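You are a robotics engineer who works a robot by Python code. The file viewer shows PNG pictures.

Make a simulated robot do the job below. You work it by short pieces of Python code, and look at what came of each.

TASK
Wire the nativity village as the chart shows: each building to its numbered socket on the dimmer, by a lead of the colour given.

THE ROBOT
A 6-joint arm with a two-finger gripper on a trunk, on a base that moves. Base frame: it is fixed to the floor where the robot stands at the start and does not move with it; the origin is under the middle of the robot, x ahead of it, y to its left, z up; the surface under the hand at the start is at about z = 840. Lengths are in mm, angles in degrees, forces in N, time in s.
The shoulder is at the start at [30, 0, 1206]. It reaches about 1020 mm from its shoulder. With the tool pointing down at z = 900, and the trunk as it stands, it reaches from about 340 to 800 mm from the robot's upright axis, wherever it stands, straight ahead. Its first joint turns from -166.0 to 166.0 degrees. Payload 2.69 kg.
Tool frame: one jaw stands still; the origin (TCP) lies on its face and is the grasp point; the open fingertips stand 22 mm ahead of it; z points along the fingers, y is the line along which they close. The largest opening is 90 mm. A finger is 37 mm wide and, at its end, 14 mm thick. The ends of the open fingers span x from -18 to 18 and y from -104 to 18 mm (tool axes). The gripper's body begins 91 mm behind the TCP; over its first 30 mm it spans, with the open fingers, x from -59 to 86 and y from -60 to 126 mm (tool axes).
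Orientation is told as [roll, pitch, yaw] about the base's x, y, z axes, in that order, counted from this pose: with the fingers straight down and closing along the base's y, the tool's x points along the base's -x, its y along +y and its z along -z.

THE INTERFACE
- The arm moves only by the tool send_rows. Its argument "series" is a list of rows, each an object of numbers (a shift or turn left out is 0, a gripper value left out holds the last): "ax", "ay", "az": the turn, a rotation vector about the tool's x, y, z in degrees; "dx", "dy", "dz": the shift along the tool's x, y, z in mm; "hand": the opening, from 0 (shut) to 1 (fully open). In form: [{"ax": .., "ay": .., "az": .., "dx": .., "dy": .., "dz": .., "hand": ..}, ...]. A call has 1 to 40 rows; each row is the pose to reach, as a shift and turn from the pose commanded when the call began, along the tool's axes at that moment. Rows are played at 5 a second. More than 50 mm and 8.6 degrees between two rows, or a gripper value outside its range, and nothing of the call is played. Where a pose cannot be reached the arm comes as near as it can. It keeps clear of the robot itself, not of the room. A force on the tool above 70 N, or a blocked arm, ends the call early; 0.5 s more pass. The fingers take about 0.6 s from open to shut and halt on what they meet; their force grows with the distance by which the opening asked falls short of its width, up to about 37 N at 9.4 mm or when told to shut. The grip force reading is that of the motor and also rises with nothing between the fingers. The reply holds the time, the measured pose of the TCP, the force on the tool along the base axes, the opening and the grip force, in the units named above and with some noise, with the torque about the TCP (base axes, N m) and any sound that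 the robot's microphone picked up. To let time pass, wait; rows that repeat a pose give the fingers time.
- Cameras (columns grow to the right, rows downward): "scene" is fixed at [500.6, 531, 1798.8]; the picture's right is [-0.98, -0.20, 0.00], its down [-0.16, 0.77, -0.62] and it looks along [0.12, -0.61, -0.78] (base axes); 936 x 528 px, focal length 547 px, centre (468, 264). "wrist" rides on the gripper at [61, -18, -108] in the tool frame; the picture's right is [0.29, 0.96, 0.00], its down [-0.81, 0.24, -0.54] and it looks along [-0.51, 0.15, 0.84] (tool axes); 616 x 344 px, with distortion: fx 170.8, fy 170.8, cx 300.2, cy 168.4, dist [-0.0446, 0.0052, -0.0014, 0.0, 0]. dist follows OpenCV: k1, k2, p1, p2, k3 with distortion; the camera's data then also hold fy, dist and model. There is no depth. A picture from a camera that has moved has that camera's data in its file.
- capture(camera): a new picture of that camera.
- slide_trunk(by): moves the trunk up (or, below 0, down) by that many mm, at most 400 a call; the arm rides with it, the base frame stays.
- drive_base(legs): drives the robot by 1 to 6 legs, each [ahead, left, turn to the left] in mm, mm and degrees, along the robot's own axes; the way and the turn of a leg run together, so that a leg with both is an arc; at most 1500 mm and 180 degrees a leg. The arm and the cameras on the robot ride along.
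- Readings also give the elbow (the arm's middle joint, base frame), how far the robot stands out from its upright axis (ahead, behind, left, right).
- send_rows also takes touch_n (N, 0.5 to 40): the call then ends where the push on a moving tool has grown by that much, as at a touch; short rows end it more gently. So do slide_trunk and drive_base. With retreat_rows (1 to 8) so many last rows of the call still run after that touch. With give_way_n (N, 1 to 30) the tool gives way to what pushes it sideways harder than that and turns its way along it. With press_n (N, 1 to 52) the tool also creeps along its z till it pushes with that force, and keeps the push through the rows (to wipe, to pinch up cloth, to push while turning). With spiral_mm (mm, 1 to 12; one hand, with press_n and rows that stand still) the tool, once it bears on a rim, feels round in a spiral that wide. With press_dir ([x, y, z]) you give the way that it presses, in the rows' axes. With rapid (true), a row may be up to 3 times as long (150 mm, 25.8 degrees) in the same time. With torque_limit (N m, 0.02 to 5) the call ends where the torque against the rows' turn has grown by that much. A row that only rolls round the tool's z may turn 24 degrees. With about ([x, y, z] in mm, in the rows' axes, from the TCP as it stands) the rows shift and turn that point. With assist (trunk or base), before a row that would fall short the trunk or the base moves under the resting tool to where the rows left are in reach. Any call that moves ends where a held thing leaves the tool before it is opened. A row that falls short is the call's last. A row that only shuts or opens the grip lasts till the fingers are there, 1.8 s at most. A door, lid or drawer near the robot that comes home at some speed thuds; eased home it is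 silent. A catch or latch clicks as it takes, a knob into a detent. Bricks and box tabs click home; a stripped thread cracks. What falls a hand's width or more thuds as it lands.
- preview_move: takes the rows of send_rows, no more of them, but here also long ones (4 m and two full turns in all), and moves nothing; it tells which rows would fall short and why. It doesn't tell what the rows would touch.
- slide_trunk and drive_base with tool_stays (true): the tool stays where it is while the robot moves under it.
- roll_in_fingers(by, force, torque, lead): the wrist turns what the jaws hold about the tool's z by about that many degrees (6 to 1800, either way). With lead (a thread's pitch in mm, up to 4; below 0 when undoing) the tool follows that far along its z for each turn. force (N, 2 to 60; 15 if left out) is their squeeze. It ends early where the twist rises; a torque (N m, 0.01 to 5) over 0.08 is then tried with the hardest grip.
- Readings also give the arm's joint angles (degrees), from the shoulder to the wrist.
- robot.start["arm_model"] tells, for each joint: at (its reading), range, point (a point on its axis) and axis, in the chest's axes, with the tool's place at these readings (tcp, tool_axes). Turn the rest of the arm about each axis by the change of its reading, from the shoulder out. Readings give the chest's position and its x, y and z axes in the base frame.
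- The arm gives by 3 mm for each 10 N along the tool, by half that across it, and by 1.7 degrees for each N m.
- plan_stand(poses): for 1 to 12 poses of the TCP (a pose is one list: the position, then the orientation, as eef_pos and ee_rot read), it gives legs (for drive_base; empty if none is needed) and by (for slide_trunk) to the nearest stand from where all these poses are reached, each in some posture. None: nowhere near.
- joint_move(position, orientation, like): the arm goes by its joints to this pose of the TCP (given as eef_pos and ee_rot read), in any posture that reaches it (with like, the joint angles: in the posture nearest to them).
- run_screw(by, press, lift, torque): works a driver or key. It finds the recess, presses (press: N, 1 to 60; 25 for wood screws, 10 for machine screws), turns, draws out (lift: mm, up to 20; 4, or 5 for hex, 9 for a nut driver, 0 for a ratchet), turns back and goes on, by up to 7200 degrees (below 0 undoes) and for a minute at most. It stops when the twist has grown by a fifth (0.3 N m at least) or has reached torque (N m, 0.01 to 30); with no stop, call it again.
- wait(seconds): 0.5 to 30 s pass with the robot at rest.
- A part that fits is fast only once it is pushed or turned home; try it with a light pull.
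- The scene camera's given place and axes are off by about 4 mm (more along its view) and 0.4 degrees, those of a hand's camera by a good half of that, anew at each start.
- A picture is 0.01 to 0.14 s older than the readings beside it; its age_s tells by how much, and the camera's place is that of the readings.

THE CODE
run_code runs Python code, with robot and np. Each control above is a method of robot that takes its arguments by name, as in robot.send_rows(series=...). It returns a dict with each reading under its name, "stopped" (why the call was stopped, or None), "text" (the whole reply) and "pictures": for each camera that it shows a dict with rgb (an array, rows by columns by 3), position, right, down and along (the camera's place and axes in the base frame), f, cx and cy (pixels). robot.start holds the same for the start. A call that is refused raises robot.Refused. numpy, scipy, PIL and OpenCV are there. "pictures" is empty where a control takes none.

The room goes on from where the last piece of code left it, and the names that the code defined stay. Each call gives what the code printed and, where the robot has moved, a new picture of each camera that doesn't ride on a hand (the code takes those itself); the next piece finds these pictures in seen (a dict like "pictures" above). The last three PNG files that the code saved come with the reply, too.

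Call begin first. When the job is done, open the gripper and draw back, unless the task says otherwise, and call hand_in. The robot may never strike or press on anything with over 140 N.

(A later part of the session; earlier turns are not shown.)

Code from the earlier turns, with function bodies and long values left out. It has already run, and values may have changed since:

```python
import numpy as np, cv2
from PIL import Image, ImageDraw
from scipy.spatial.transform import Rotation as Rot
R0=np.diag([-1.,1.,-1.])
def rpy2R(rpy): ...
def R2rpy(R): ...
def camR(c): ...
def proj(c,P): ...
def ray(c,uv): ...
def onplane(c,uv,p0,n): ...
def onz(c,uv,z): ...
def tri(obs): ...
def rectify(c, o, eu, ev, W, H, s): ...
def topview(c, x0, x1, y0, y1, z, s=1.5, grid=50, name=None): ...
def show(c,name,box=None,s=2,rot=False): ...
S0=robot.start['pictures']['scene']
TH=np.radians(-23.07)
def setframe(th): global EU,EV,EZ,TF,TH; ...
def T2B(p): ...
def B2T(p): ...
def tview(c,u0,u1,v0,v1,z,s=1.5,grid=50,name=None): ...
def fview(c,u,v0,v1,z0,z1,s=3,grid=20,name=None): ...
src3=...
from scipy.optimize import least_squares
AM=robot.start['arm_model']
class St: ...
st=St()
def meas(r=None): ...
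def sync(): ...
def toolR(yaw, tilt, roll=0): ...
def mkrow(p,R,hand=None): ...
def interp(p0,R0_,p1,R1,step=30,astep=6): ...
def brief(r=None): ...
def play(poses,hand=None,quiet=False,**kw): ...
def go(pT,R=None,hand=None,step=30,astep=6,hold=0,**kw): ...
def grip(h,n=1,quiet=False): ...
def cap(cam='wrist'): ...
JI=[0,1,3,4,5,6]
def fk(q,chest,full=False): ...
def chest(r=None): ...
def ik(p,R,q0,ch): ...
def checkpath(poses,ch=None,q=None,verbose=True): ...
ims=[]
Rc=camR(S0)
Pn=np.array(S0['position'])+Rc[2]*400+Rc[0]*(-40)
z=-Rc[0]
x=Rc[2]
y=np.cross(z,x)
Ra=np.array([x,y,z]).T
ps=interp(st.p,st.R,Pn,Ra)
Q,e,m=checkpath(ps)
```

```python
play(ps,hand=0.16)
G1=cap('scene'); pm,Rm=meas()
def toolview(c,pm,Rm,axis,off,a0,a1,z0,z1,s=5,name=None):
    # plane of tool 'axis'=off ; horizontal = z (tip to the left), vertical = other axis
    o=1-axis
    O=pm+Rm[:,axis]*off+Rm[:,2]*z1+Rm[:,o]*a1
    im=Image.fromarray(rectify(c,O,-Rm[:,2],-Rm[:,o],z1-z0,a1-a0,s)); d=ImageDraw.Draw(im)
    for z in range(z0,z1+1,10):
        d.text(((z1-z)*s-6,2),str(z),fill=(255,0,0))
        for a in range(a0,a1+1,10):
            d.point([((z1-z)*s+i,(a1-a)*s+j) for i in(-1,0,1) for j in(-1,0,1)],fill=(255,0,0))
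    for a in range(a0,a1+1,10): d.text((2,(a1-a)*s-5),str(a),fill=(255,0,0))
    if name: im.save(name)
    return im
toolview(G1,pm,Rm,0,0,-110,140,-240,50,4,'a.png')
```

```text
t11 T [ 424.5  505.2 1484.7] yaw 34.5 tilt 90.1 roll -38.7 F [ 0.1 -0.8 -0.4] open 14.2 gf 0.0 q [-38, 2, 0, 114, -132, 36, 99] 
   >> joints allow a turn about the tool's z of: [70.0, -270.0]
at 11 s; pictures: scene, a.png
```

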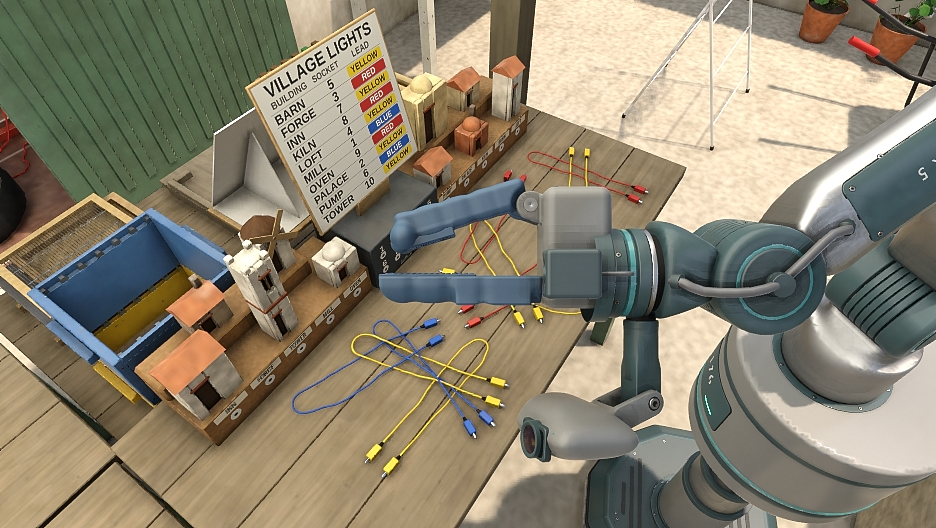

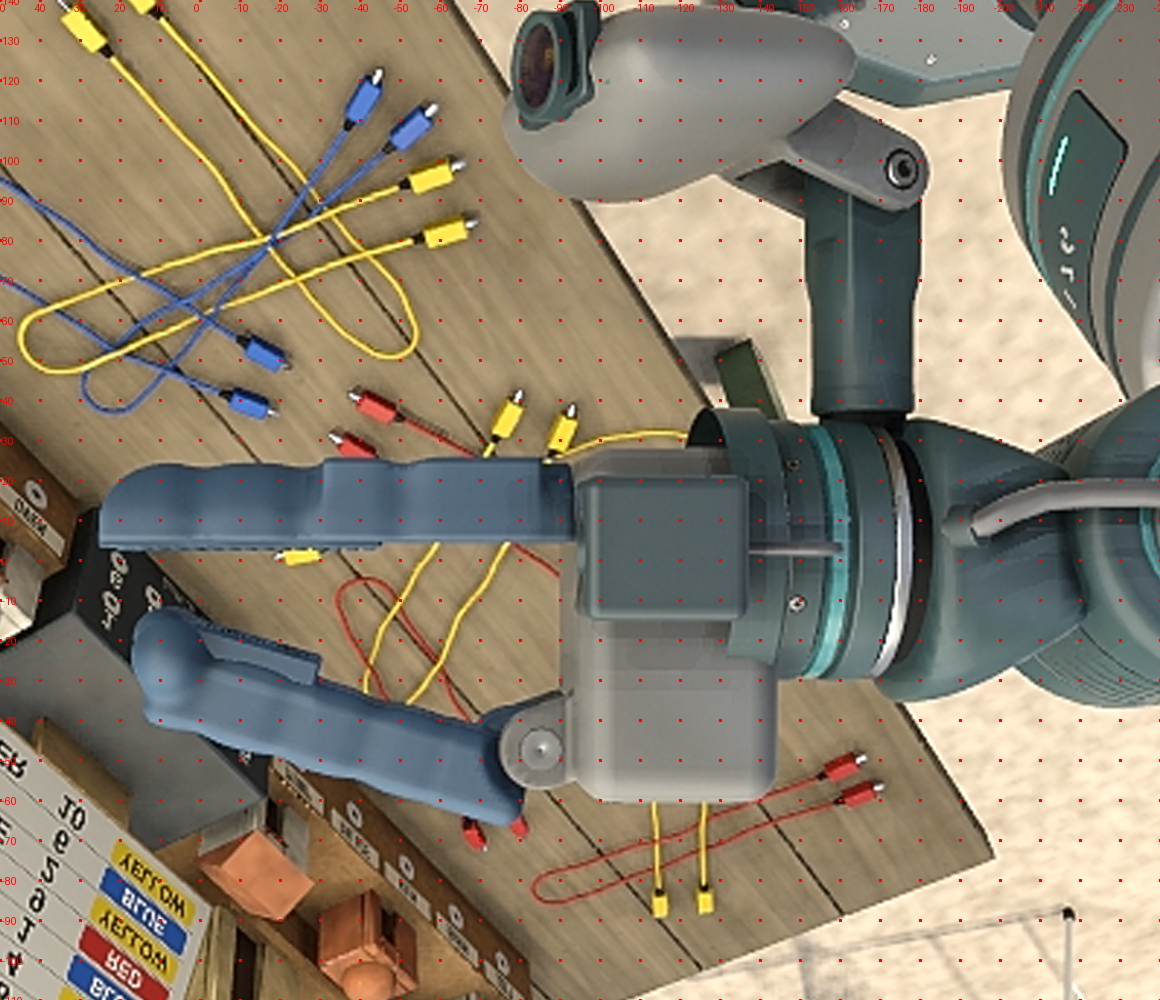

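```python
ims=[]
for h in (0.0,0.16,0.35):
    grip(h,3,True); c=cap('scene'); pm,Rm=meas()
    ims.append(np.array(toolview(c,pm,Rm,0,0,-70,40,-100,40,5)))
Image.fromarray(np.hstack(ims)).save('a.png')
grip(0.16,2,True)
Rb=Ra@Rot.from_euler('z',-90,degrees=True).as_matrix()
go(B2T(Pn),Rb)
c=cap('scene'); pm,Rm=meas(); G2=c
toolview(c,pm,Rm,1,0,-110,110,-240,50,4,'b.png')
```

```text
t18 T [ 424.6  504.9 1486. ] yaw -145.3 tilt -90.0 roll -51.1 F [-0.7 -0.3 -0.5] open 13.9 gf 0.1 q [-38, 2, 0, 113, -131, 36, 8] 
   >> joints allow a turn about the tool's z of: [160.0, -180.0]
at 18 s; pictures: scene, b.png
```

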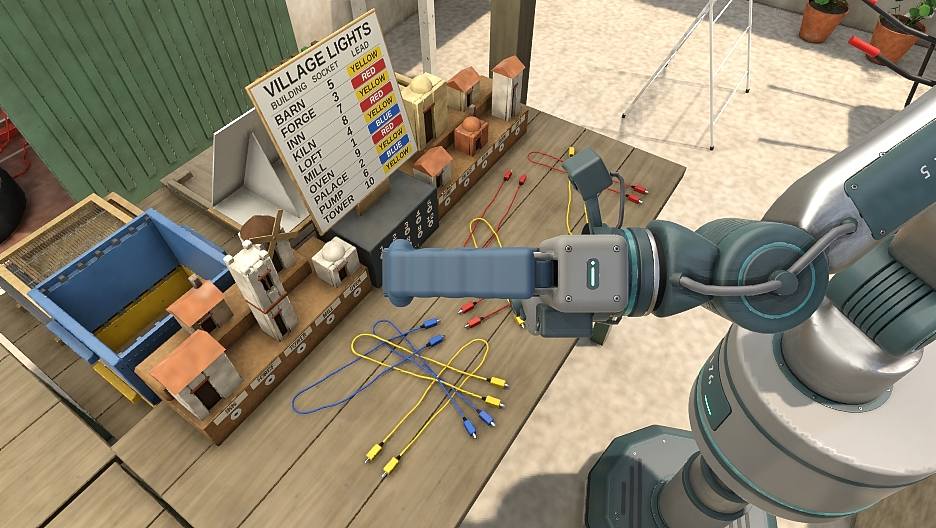

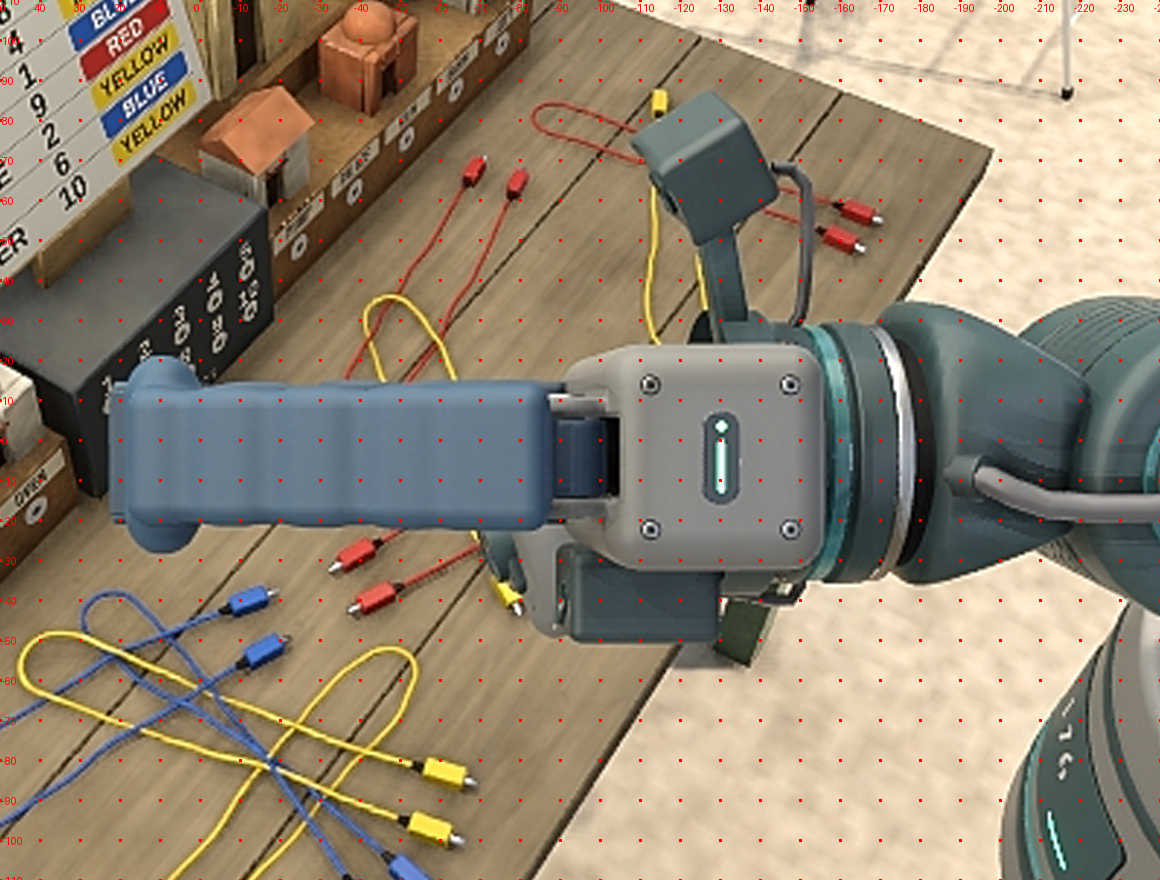

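View /workdir/runs/start0/a.png

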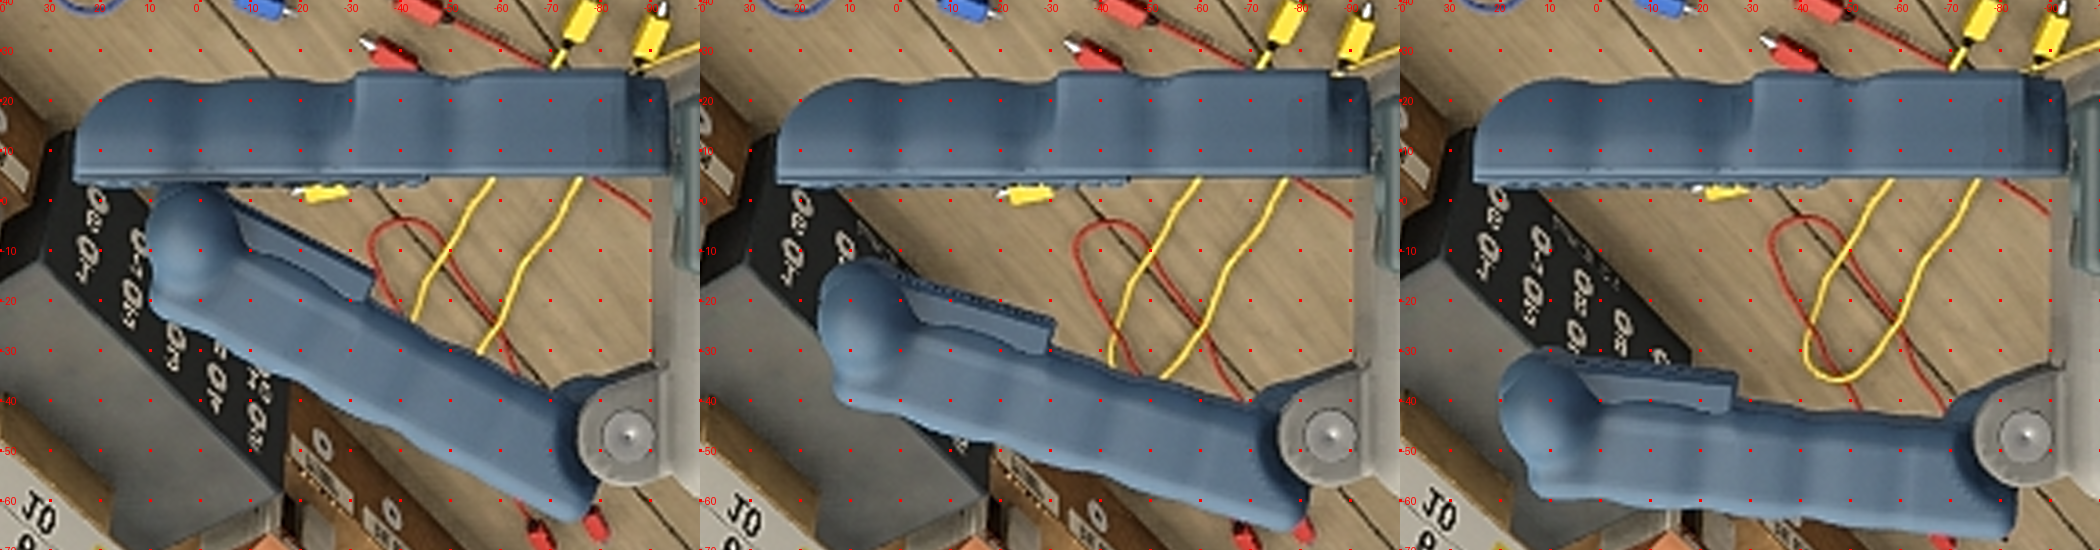

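```python
print(B2T(onz(S0,np.array([597,343.]),0)))
ps=interp(st.p,st.R,T2B([500,150,1250]),toolR(23,10))
Q,e,m=checkpath(ps)
for q in Q[::5]: print(np.round(q),np.round(B2T(fk(q,chest(),True)[2][4])))
```

```text
[ 448.77792764 -457.46410382    0.        ]
path: err 0.0 margins [126.  83.  31.  39.  59. 160.] end [  8.   7.   0. 107.   2.  56.  -8.] maxstep 6.0
[ -38.    1.    0.  114. -125.   38.    9.] [ 225.  366. 1482.]
[-38.   0.   0. 116. -98.  46.  11.] [ 219.  360. 1480.]
[-33.  -0.   0. 114. -73.  49.  12.] [ 249.  342. 1494.]
[-22.  -0.   0. 112. -46.  48.   9.] [ 312.  297. 1508.]
[ -6.   2.   0. 110. -18.  50.  -1.] [ 394.  219. 1506.]
at 18 s; pictures: none, as the robot has not moved
```

```python
play(ps,hand=0.35)
def basepose():
    x,y,h=st.r['robot x, y, heading']; cp,cR=chest()
    return B2T([cp[0],cp[1],0])[:2], np.degrees(np.arctan2(cR[1,0],cR[0,0])-TH)
def drive_to(u,v,h=0,**kw):
    (u0,v0),h0=basepose(); legs=[]
    dh=h-h0
    if abs(dh)>1.5: legs.append([0,0,float(dh)]); h0=h
    a=np.radians(h0); d=np.array([u-u0,v-v0]); 
    legs.append([float(d@[np.cos(a),np.sin(a)]),float(d@[-np.sin(a),np.cos(a)]),0])
    st.r=robot.drive_base(legs=legs,**kw); sync(); brief(); print('base',np.round(basepose()[0],1),round(basepose()[1],2),st.r['robot x, y, heading'],'chest z',st.r['chest position'][2])
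drive_to(60,110,0)
c=cap(); show(c,'a.png',rot=True); tview(c,350,1000,-560,720,840,1.2,name='b.png')
```

```text
t24 T [ 498.3  151.5 1251.7] yaw 23.1 tilt 10.1 roll -0.2 F [0.8 0.4 0.2] open 31.6 gf 0.0 q [7, 7, 0, 107, 1, 56, -8] 
   >> joints allow a turn about the tool's z of: [180.0, -160.0]
t27 T [ 575.4   53.6 1250.3] yaw 0.2 tilt 10.0 roll -0.2 F [ 0.1 -0.4 -0.2] open 31.6 gf 0.1 q [7, 7, 0, 107, 1, 56, -8] 
base [ 60.6 107.5] 0.07 [98.0, 73.5, -22.9] chest z 1205.3
at 27 s; pictures: scene, a.png, b.png
```

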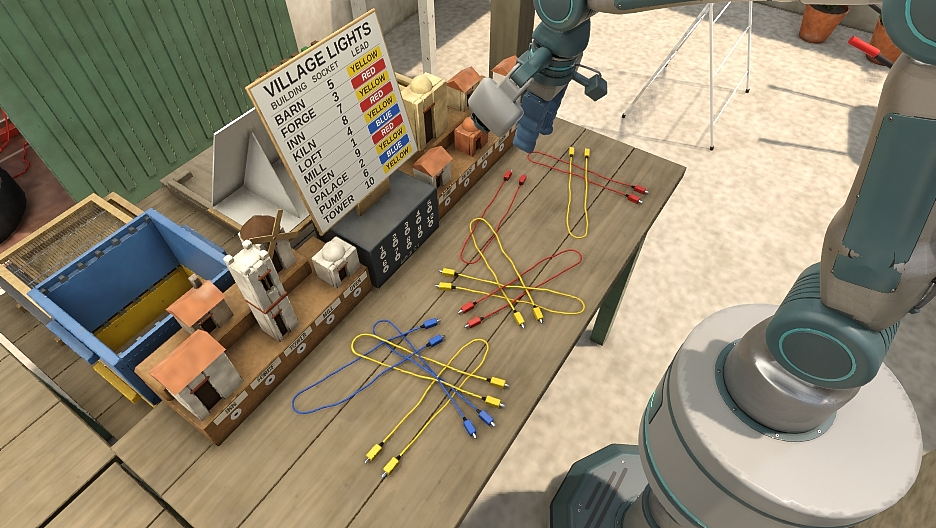

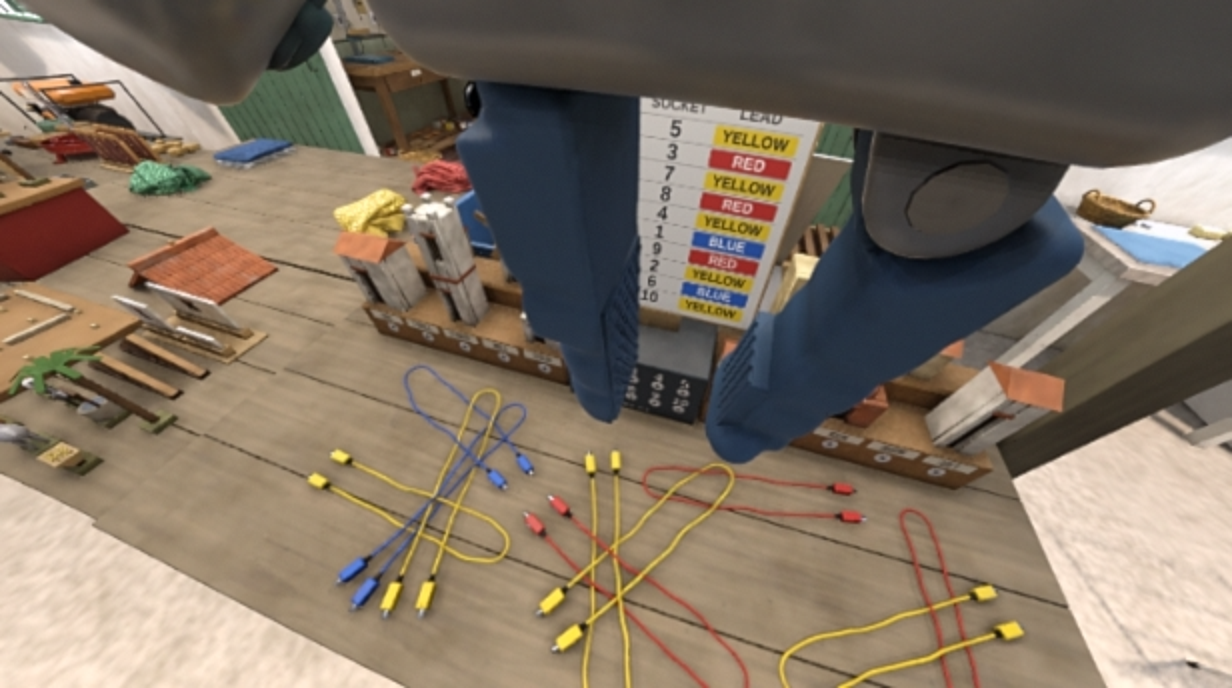

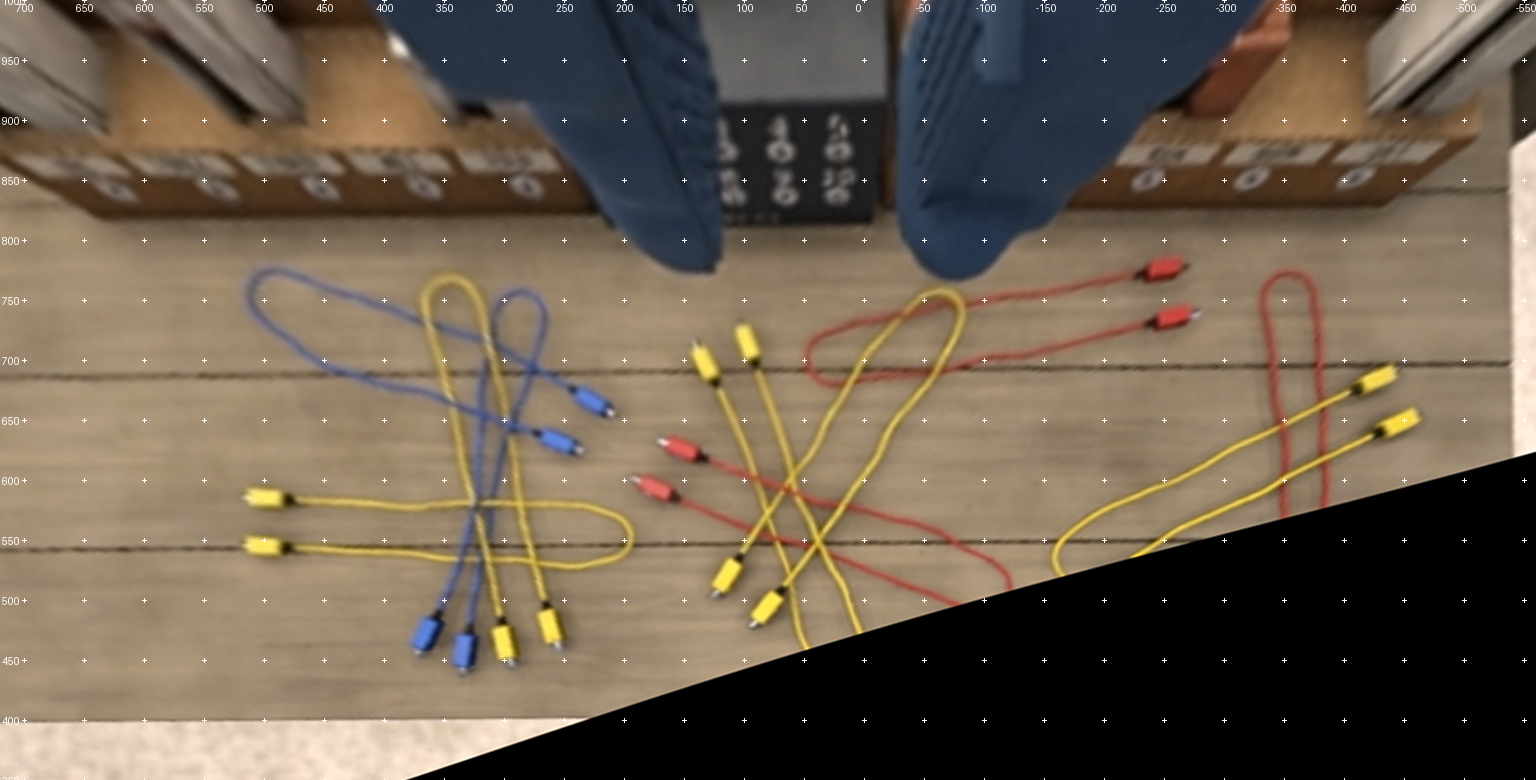

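```python
def touch(dT,n=3,step=2,quiet=True):
    d=T2B(dT); L=np.linalg.norm(d); k=int(np.ceil(L/step))
    ps=[(st.p+d*i/k,st.R) for i in range(1,k+1)]
    r=robot.send_rows(series=[mkrow(p,R) for p,R in ps],touch_n=n); st.r=r
    if r['stopped']: sync()
    else: st.p=ps[-1][0]
    if not quiet: brief()
    return r
go([455,175,900],toolR(0,0),hand=0.16)
r=touch([0,0,-50],3,1.5,False)
print(r['text'])
```

```text
t30 T [457.2 175.6 902.1] yaw -0.2 tilt -0.0 roll 0.1 F [ 0.1 -0.1 -0.2] open 14.0 gf 0.0 q [-10, 37, 0, 134, 1, 9, 10] 
   >> joints allow a turn about the tool's z of: [160.0, -180.0]
t37 T [457.2 176.  861.4] yaw -0.2 tilt -0.0 roll 0.2 F [0.  0.2 1.4] open 14.0 gf 0.2 q [-10, 44, 0, 133, 3, 4, 8] STOP:stopped in row 29: the force on the tool changed by as much as was asked; the commanded pose now lies on the row's line, as far along as the tool got
   >> joints allow a turn about the tool's z of: [170.0, -190.0] | stopped in row 29: the force on the tool changed by as much as was asked; the commanded pose now lies on the row's line, as far along as the tool got
time: 36.6
eef_pos: [489.6, -17.2, 861.4]
ee_rot: [0.2, 0.0, -23.3]
force: [0.1, 0.2, 1.4]
torque: [-0.02, -0.02, -0.02]
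opening: 14.0
finger_force: 0.2
joint angles: [-10.1, 43.6, 0.0, 132.7, 2.7, 3.5, 7.6]
elbow: [425.0, -5.1, 1473.2]
joints allow a turn about the tool's z of: [170.0, -190.0]
trunk travel left (down, up): [-275.0, 265.0]
robot x, y, heading: [97.8, 73.4, -22.9]
stands out: [471.0, 270.0, 270.0, 270.0]
chest position: [98.6, 76.3, 1205.6]
chest axes: [[0.9205, -0.3908, -0.0029], [0.3908, 0.9205, -0.0005], [0.0028, -0.0007, 1.0]]
stopped in row 29: the force on the tool changed by as much as was asked; the commanded pose now lies on the row's line, as far along as the tool got
at 37 s; pictures: scene
```

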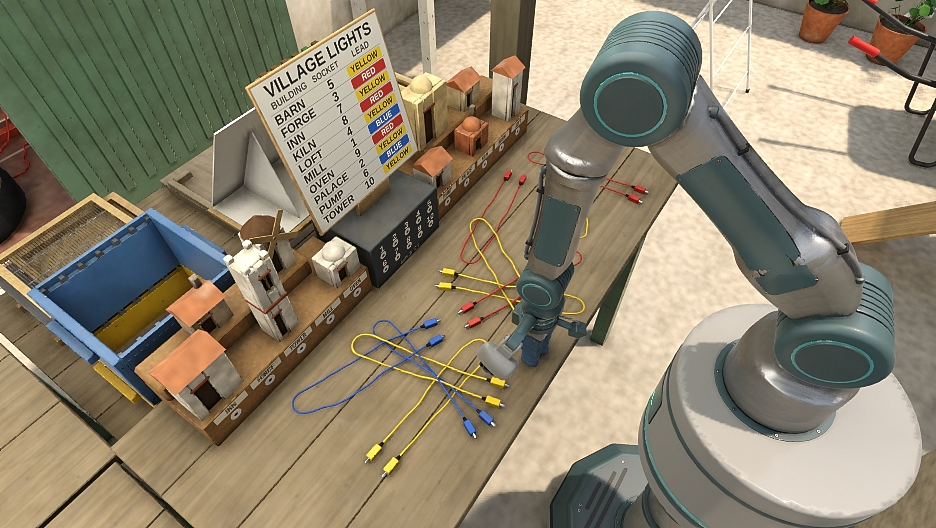

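```python
def avgpose(n=3):
    P=[];Rs=[]
    for i in range(n):
        st.r=robot.wait(seconds=0.5); p,R=meas(); P.append(p);Rs.append(R)
    return np.mean(P,0),Rot.from_matrix(np.array(Rs)).mean().as_matrix()
def resync(n=3):
    st.p,st.R=avgpose(n)
go([457,176,930],quiet=True)
st.r=robot.slide_trunk(by=-220,tool_stays=True); resync(); brief()
res=[]
for tilt,roll,h in [(0,0,.16),(20,0,.16),(-20,0,.16),(0,10,.16),(0,20,.16),(0,30,.16)]:
    go([460,165,890],toolR(0,tilt,roll),hand=h,quiet=True)
    r=touch([0,0,-45],3,1.5); p,R=avgpose(2)
    print(tilt,roll,h,np.round(B2T(p),1),st.r['mean force'] if 'mean force' in st.r else st.r['force'],st.r['torque'],st.r['opening'],np.round(st.r['joint angles']))
    res.append((p,R))
    go(B2T(st.p)+[0,0,25],quiet=True); resync(2)
```

```text
t43 T [454.6 176.8 930. ] yaw -0.1 tilt -0.0 roll 0.2 F [ 0.1 -0.3 -0.1] open 14.0 gf 0.1 q [-10, 4, 0, 128, 0, 48, 10] 
   >> mean force: [0.33, -0.02, 0.16]
0 0 0.16 [461.5 164.5 861.3] [0.08, 0.05, 0.36] [-0.02, 0.01, 0.0] 14.0 [ -9.  12.   0. 132.  -0.  36.   9.]
20 0 0.16 [461.4 164.  864.8] [0.42, 0.17, 0.78] [-0.01, -0.02, 0.02] 14.0 [-11.   4.   0. 145. -17.  12.  27.]
-20 0 0.16 [460.9 165.6 866.1] [-0.13, 0.17, 0.04] [-0.03, -0.03, 0.0] 14.0 [ -7.  21.   0. 119.   3.  60.   6.]
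0 10 0.16 [459.6 164.3 862.4] [-0.61, -0.27, 0.62] [-0.03, -0.02, 0.04] 14.0 [ -2.  12.   0. 132.  17.  37. -11.]
0 20 0.16 [458.5 164.6 861. ] [-0.36, 0.04, 0.7] [-0.02, -0.01, -0.01] 14.0 [  4.  13.   0. 133.  33.  40. -31.]
0 30 0.16 [459.4 164.7 865.7] [0.7, 0.01, 1.14] [0.0, 0.04, 0.0] 13.8 [ 10.  15.   0. 133.  43.  46. -44.]
at 94 s; pictures: scene
```

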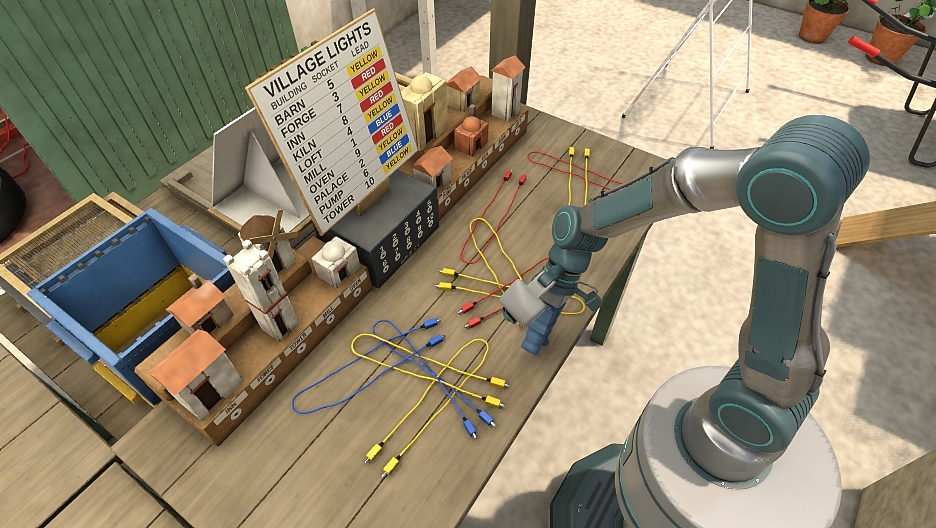

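```python
def snap(n=2):
    p,R=avgpose(n); c=robot.capture(camera='wrist')['pictures']['wrist']
    c['tp']=p; c['tR']=R; c['open']=st.r['opening']; return c
go([560,150,960],toolR(0,10,0),hand=0.6,quiet=True)
CAL=[]
for p,a in [([700,110,930],(0,30,0)),([740,110,930],(0,45,0)),([720,170,950],(-25,40,0)),([720,60,950],(25,40,0))]:
    go(p,toolR(*a)); CAL.append(snap())
ims=[np.rot90(c['rgb'],2) for c in CAL]
Image.fromarray(np.vstack([np.hstack(ims[:2]),np.hstack(ims[2:])])).resize((1848,1032),Image.BICUBIC).save('a.png')
for c in CAL:
    print(np.round(c['tR'].T@(c['position']-c['tp']),1),np.round(camR(c)@c['tR'],3).tolist())
```

```text
t97 T [699.8 108.3 928.5] yaw -0.2 tilt 30.0 roll -0.1 F [-0.8 -0.4 -0.4] open 54.0 gf 0.0 q [0, 21, 0, 110, -1, 19, 1] 
   >> joints allow a turn about the tool's z of: [170.0, -170.0]
t99 T [740.9 108.7 929. ] yaw 0.1 tilt 44.9 roll 0.1 F [-0.3 -0.6  0.3] open 54.0 gf 0.1 q [0, 23, 0, 113, -2, -2, 2] 
   >> joints allow a turn about the tool's z of: [210.0, -190.0]
!! stopped/short None 68.1 25.6
t100 T [740.9 108.7 928.8] yaw 0.1 tilt 44.9 roll 0.1 F [-0.7 -0.2 -0.1] open 54.0 gf 0.0 q [0, 24, 0, 113, -2, -2, 2] 
   >> out of reach, approached as far as the arm can: row 1 (row 1: the arm can't take that pose from this posture; short by 13.0 mm and 5.0 degrees) | joints allow a turn about the tool's z of: [220.0, -190.0]
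!! stopped/short None 56.7 25.3
t101 T [739.9 108.9 929.4] yaw 0.2 tilt 44.8 roll -0.2 F [0.1 0.  0.1] open 54.0 gf 0.1 q [0, 23, 0, 114, -5, -2, 4] 
   >> out of reach, approached as far as the arm can: row 1 (row 1: the arm can't take that pose from this posture; short by 11.0 mm and 5.0 degrees) | joints allow a turn about the tool's z of: [190.0, -230.0]
[  60.4  -17.9 -108.7] [[0.289, 0.957, -0.001], [-0.809, 0.243, -0.535], [-0.512, 0.156, 0.845]]
[  60.5  -16.5 -107.8] [[0.289, 0.957, 0.003], [-0.808, 0.246, -0.535], [-0.513, 0.152, 0.845]]
[  61.   -17.4 -107.8] [[0.29, 0.957, -0.002], [-0.808, 0.244, -0.537], [-0.513, 0.157, 0.844]]
[  62.   -19.  -108.2] [[0.29, 0.957, -0.003], [-0.808, 0.243, -0.537], [-0.513, 0.158, 0.844]]
at 102 s; pictures: scene, a.png
```

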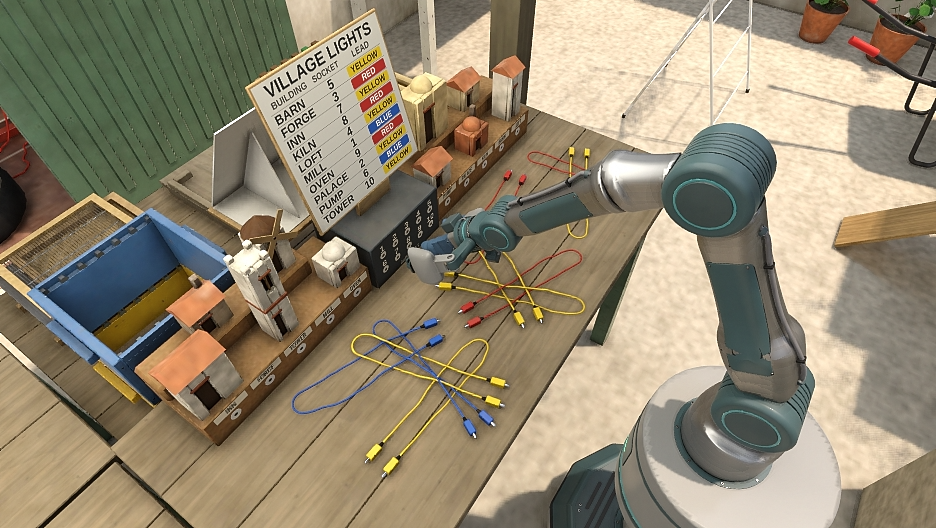

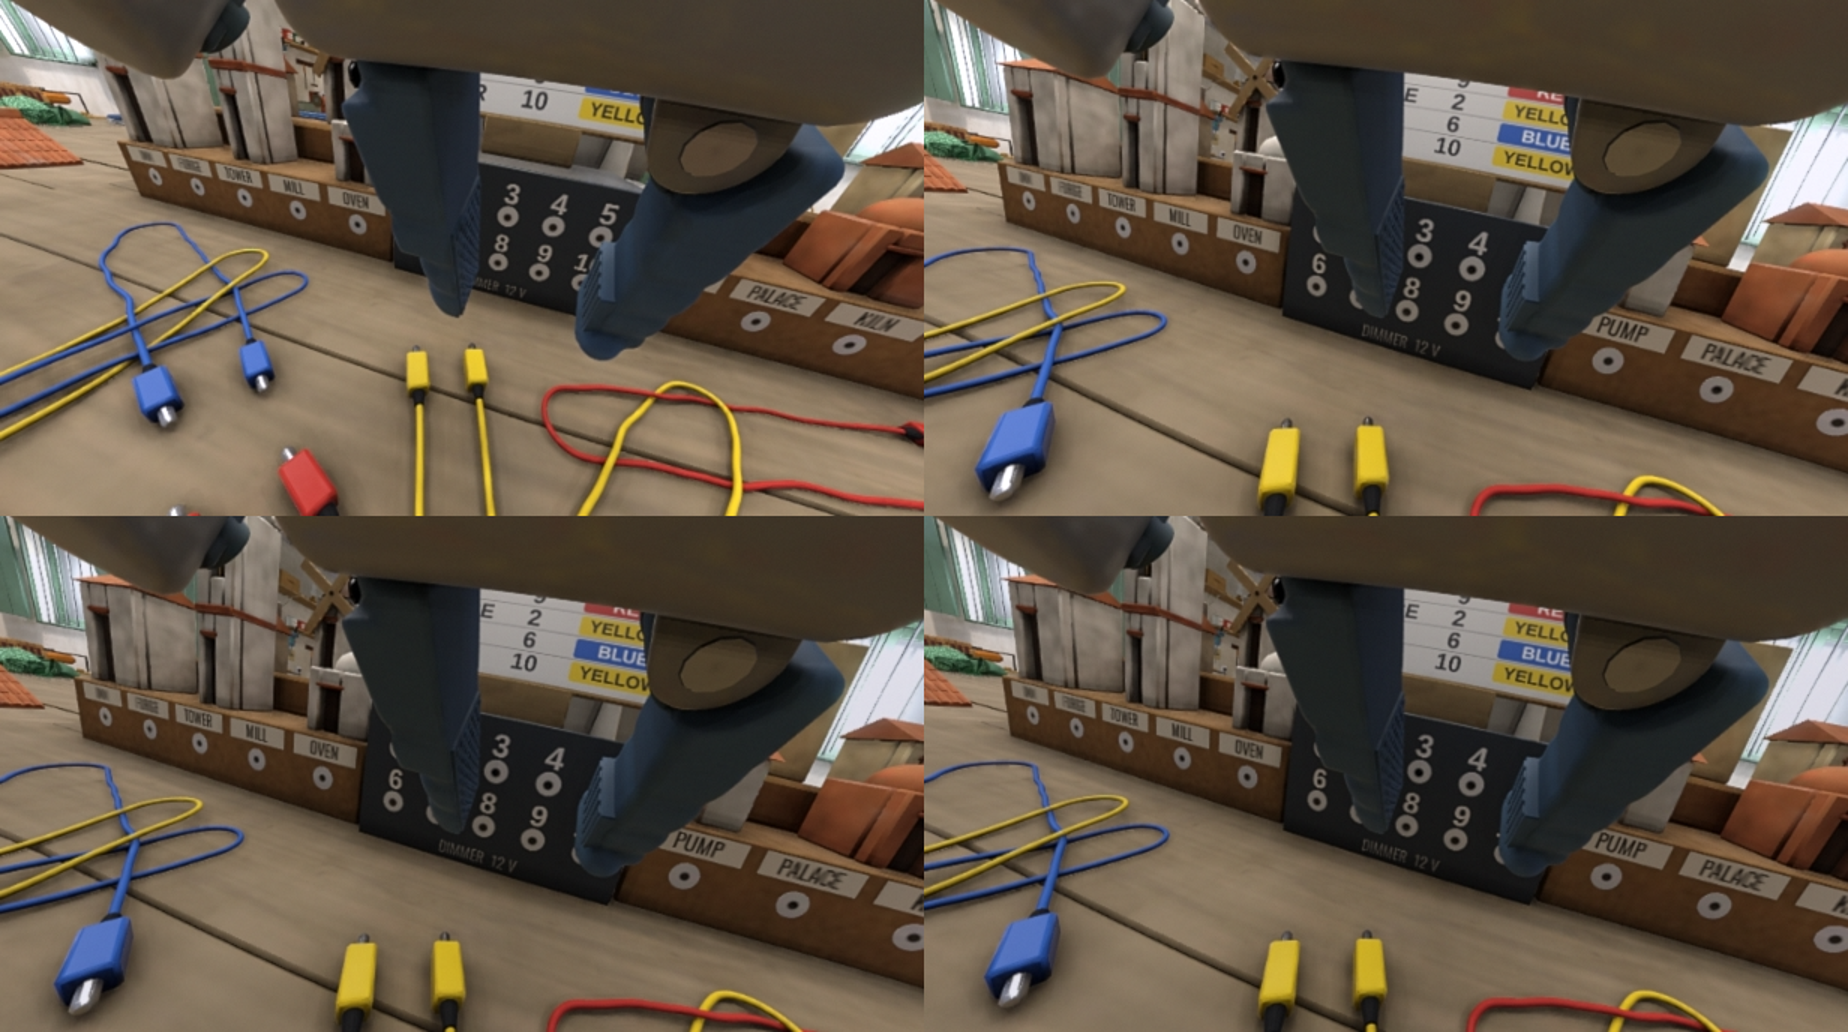

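```python
class Bad(Exception): pass
def go(pT,R=None,hand=None,step=30,astep=6,hold=0,force=False,**kw):
    R=st.R if R is None else R
    ps=interp(st.p,st.R,T2B(pT),R,step,astep)
    return run(ps+[ps[-1]]*hold,hand,force,**kw)
def run(ps,hand=None,force=False,**kw):
    Q,e,m=checkpath(ps,verbose=False)
    Q=np.vstack([st.r['joint angles'],Q])
    if not force and (e>1 or m.min()<3 or np.abs(np.diff(Q,axis=0)).max()>20):
        raise Bad('path err %.1f margins %s end %s maxstep %.0f'%(e,np.round(m),np.round(Q[-1]),np.abs(np.diff(Q,axis=0)).max()))
    r=play(ps,hand,**kw)
    if not st.ok: raise Bad('move stopped')
    return r
CAL=CAL[:2]
go([700,110,930],toolR(0,20),force=True); resync()
for p,a in [([760,110,900],(0,20,0)),([750,170,900],(-25,15,0)),([750,50,900],(25,15,0)),([750,110,940],(0,15,20)),([750,110,900],(0,10,-20)),([760,190,890],(0,20,10)),([760,270,890],(0,20,10)),([760,350,890],(0,20,10)),([700,350,920],(30,20,0)),([760,30,900],(0,20,10)),([760,-50,900],(0,20,10)),([760,-130,900],(0,20,10)),([700,-130,930],(-30,20,0))]:
    go(B2T(st.p)*[1,1,0]+[0,0,max(925,B2T(st.p)[2])],quiet=True)
    go([p[0],p[1],max(925,p[2])],toolR(*a),quiet=True)
    go(p,hand=1.0 if len(CAL)%2 else 0.6); CAL.append(snap(3))
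ims=[np.rot90(c['rgb'],2) for c in CAL]
Image.fromarray(np.vstack([np.hstack(ims[i:i+3]) for i in range(0,15,3)])).save('a.png')
```

```text
t104 T [699.5 109.  928.3] yaw 0.4 tilt 19.8 roll 0.0 F [ 0.1  0.1 -0.4] open 54.0 gf 0.1 q [0, 24, 0, 102, 0, 34, 0] 
   >> joints allow a turn about the tool's z of: [170.0, -170.0]
t108 T [760.2 109.8 903.4] yaw -0.2 tilt 20.3 roll 0.2 F [ 0.2 -0.  -0.5] open 54.0 gf 0.0 q [0, 33, 0, 91, 0, 35, 0] 
   >> joints allow a turn about the tool's z of: [170.0, -170.0]
t113 T [750.8 168.9 902.3] yaw -25.1 tilt 15.2 roll 0.0 F [ 0.1 -0.4  0.9] open 90.1 gf 0.1 q [-8, 36, 0, 86, -12, 46, 40] 
   >> joints allow a turn about the tool's z of: [130.0, -210.0]
t119 T [749.4  47.6 902.7] yaw 24.8 tilt 15.2 roll -0.1 F [1.1 0.5 0.4] open 53.8 gf 0.0 q [8, 36, 0, 86, 11, 46, -40] 
   >> joints allow a turn about the tool's z of: [210.0, -130.0]
t123 T [750.2 109.2 942.5] yaw -0.4 tilt 15.2 roll 20.3 F [ 0.5 -0.4  0. ] open 90.0 gf 0.1 q [8, 33, 0, 86, 28, 51, -20] 
   >> mean force: [0.03, -0.09, 0.19] | joints allow a turn about the tool's z of: [190.0, -150.0]
t128 T [752.4 110.  902.7] yaw -0.3 tilt 10.0 roll -19.9 F [ 0.  -0.3  0. ] open 54.2 gf 0.1 q [-7, 38, 0, 82, -26, 54, 20] 
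   >> joints allow a turn about the tool's z of: [150.0, -190.0]
t133 T [759.8 188.6 890.6] yaw -0.3 tilt 20.2 roll 9.9 F [ 0.4 -0.5 -0.3] open 90.1 gf 0.0 q [-4, 34, 0, 91, 14, 34, -4] 
   >> joints allow a turn about the tool's z of: [170.0, -160.0]
t137 T [760.3 269.4 892.3] yaw -0.3 tilt 20.1 roll 9.9 F [-0.   1.1 -0.9] open 54.2 gf 0.1 q [-12, 36, 0, 89, 9, 34, 8] 
   >> joints allow a turn about the tool's z of: [160.0, -180.0]
t142 T [763.7 351.8 891.8] yaw -0.4 tilt 20.1 roll 9.8 F [0.1 0.5 0.6] open 89.8 gf 0.1 q [-19, 39, 0, 83, 3, 36, 19] 
   >> joints allow a turn about the tool's z of: [150.0, -190.0]
t147 T [702.1 351.  920.5] yaw 29.7 tilt 20.2 roll -0.2 F [-0.4 -1.1 -0.2] open 54.0 gf 0.1 q [-20, 30, 0, 93, 5, 37, -13] 
   >> joints allow a turn about the tool's z of: [180.0, -160.0]
t153 T [761.   31.6 903.5] yaw 0.0 tilt 20.2 roll 10.1 F [-0.4  0.5 -0.2] open 90.0 gf 0.0 q [11, 35, 0, 89, 21, 40, -23] 
   >> joints allow a turn about the tool's z of: [190.0, -150.0]
t157 T [761.  -50.  903.7] yaw -0.2 tilt 20.2 roll 10.1 F [-0.4 -0.1  0.4] open 53.9 gf 0.0 q [19, 38, 0, 84, 22, 44, -31] 
   >> joints allow a turn about the tool's z of: [200.0, -140.0]
t161 T [ 760.7 -130.5  901.2] yaw -0.3 tilt 20.1 roll 10.1 F [ 0.4 -0.4  0. ] open 90.1 gf 0.0 q [25, 42, 0, 76, 23, 50, -36] 
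   >> joints allow a turn about the tool's z of: [200.0, -130.0]
t166 T [ 698.8 -129.2  930.6] yaw -29.9 tilt 20.2 roll 0.0 F [ 0.2 -0.7 -0.1] open 53.8 gf 0.7 q [20, 29, 0, 93, -6, 38, 14] 
   >> mean force: [0.07, 0.01, 0.2] | joints allow a turn about the tool's z of: [160.0, -180.0]
at 168 s; pictures: scene, a.png
```

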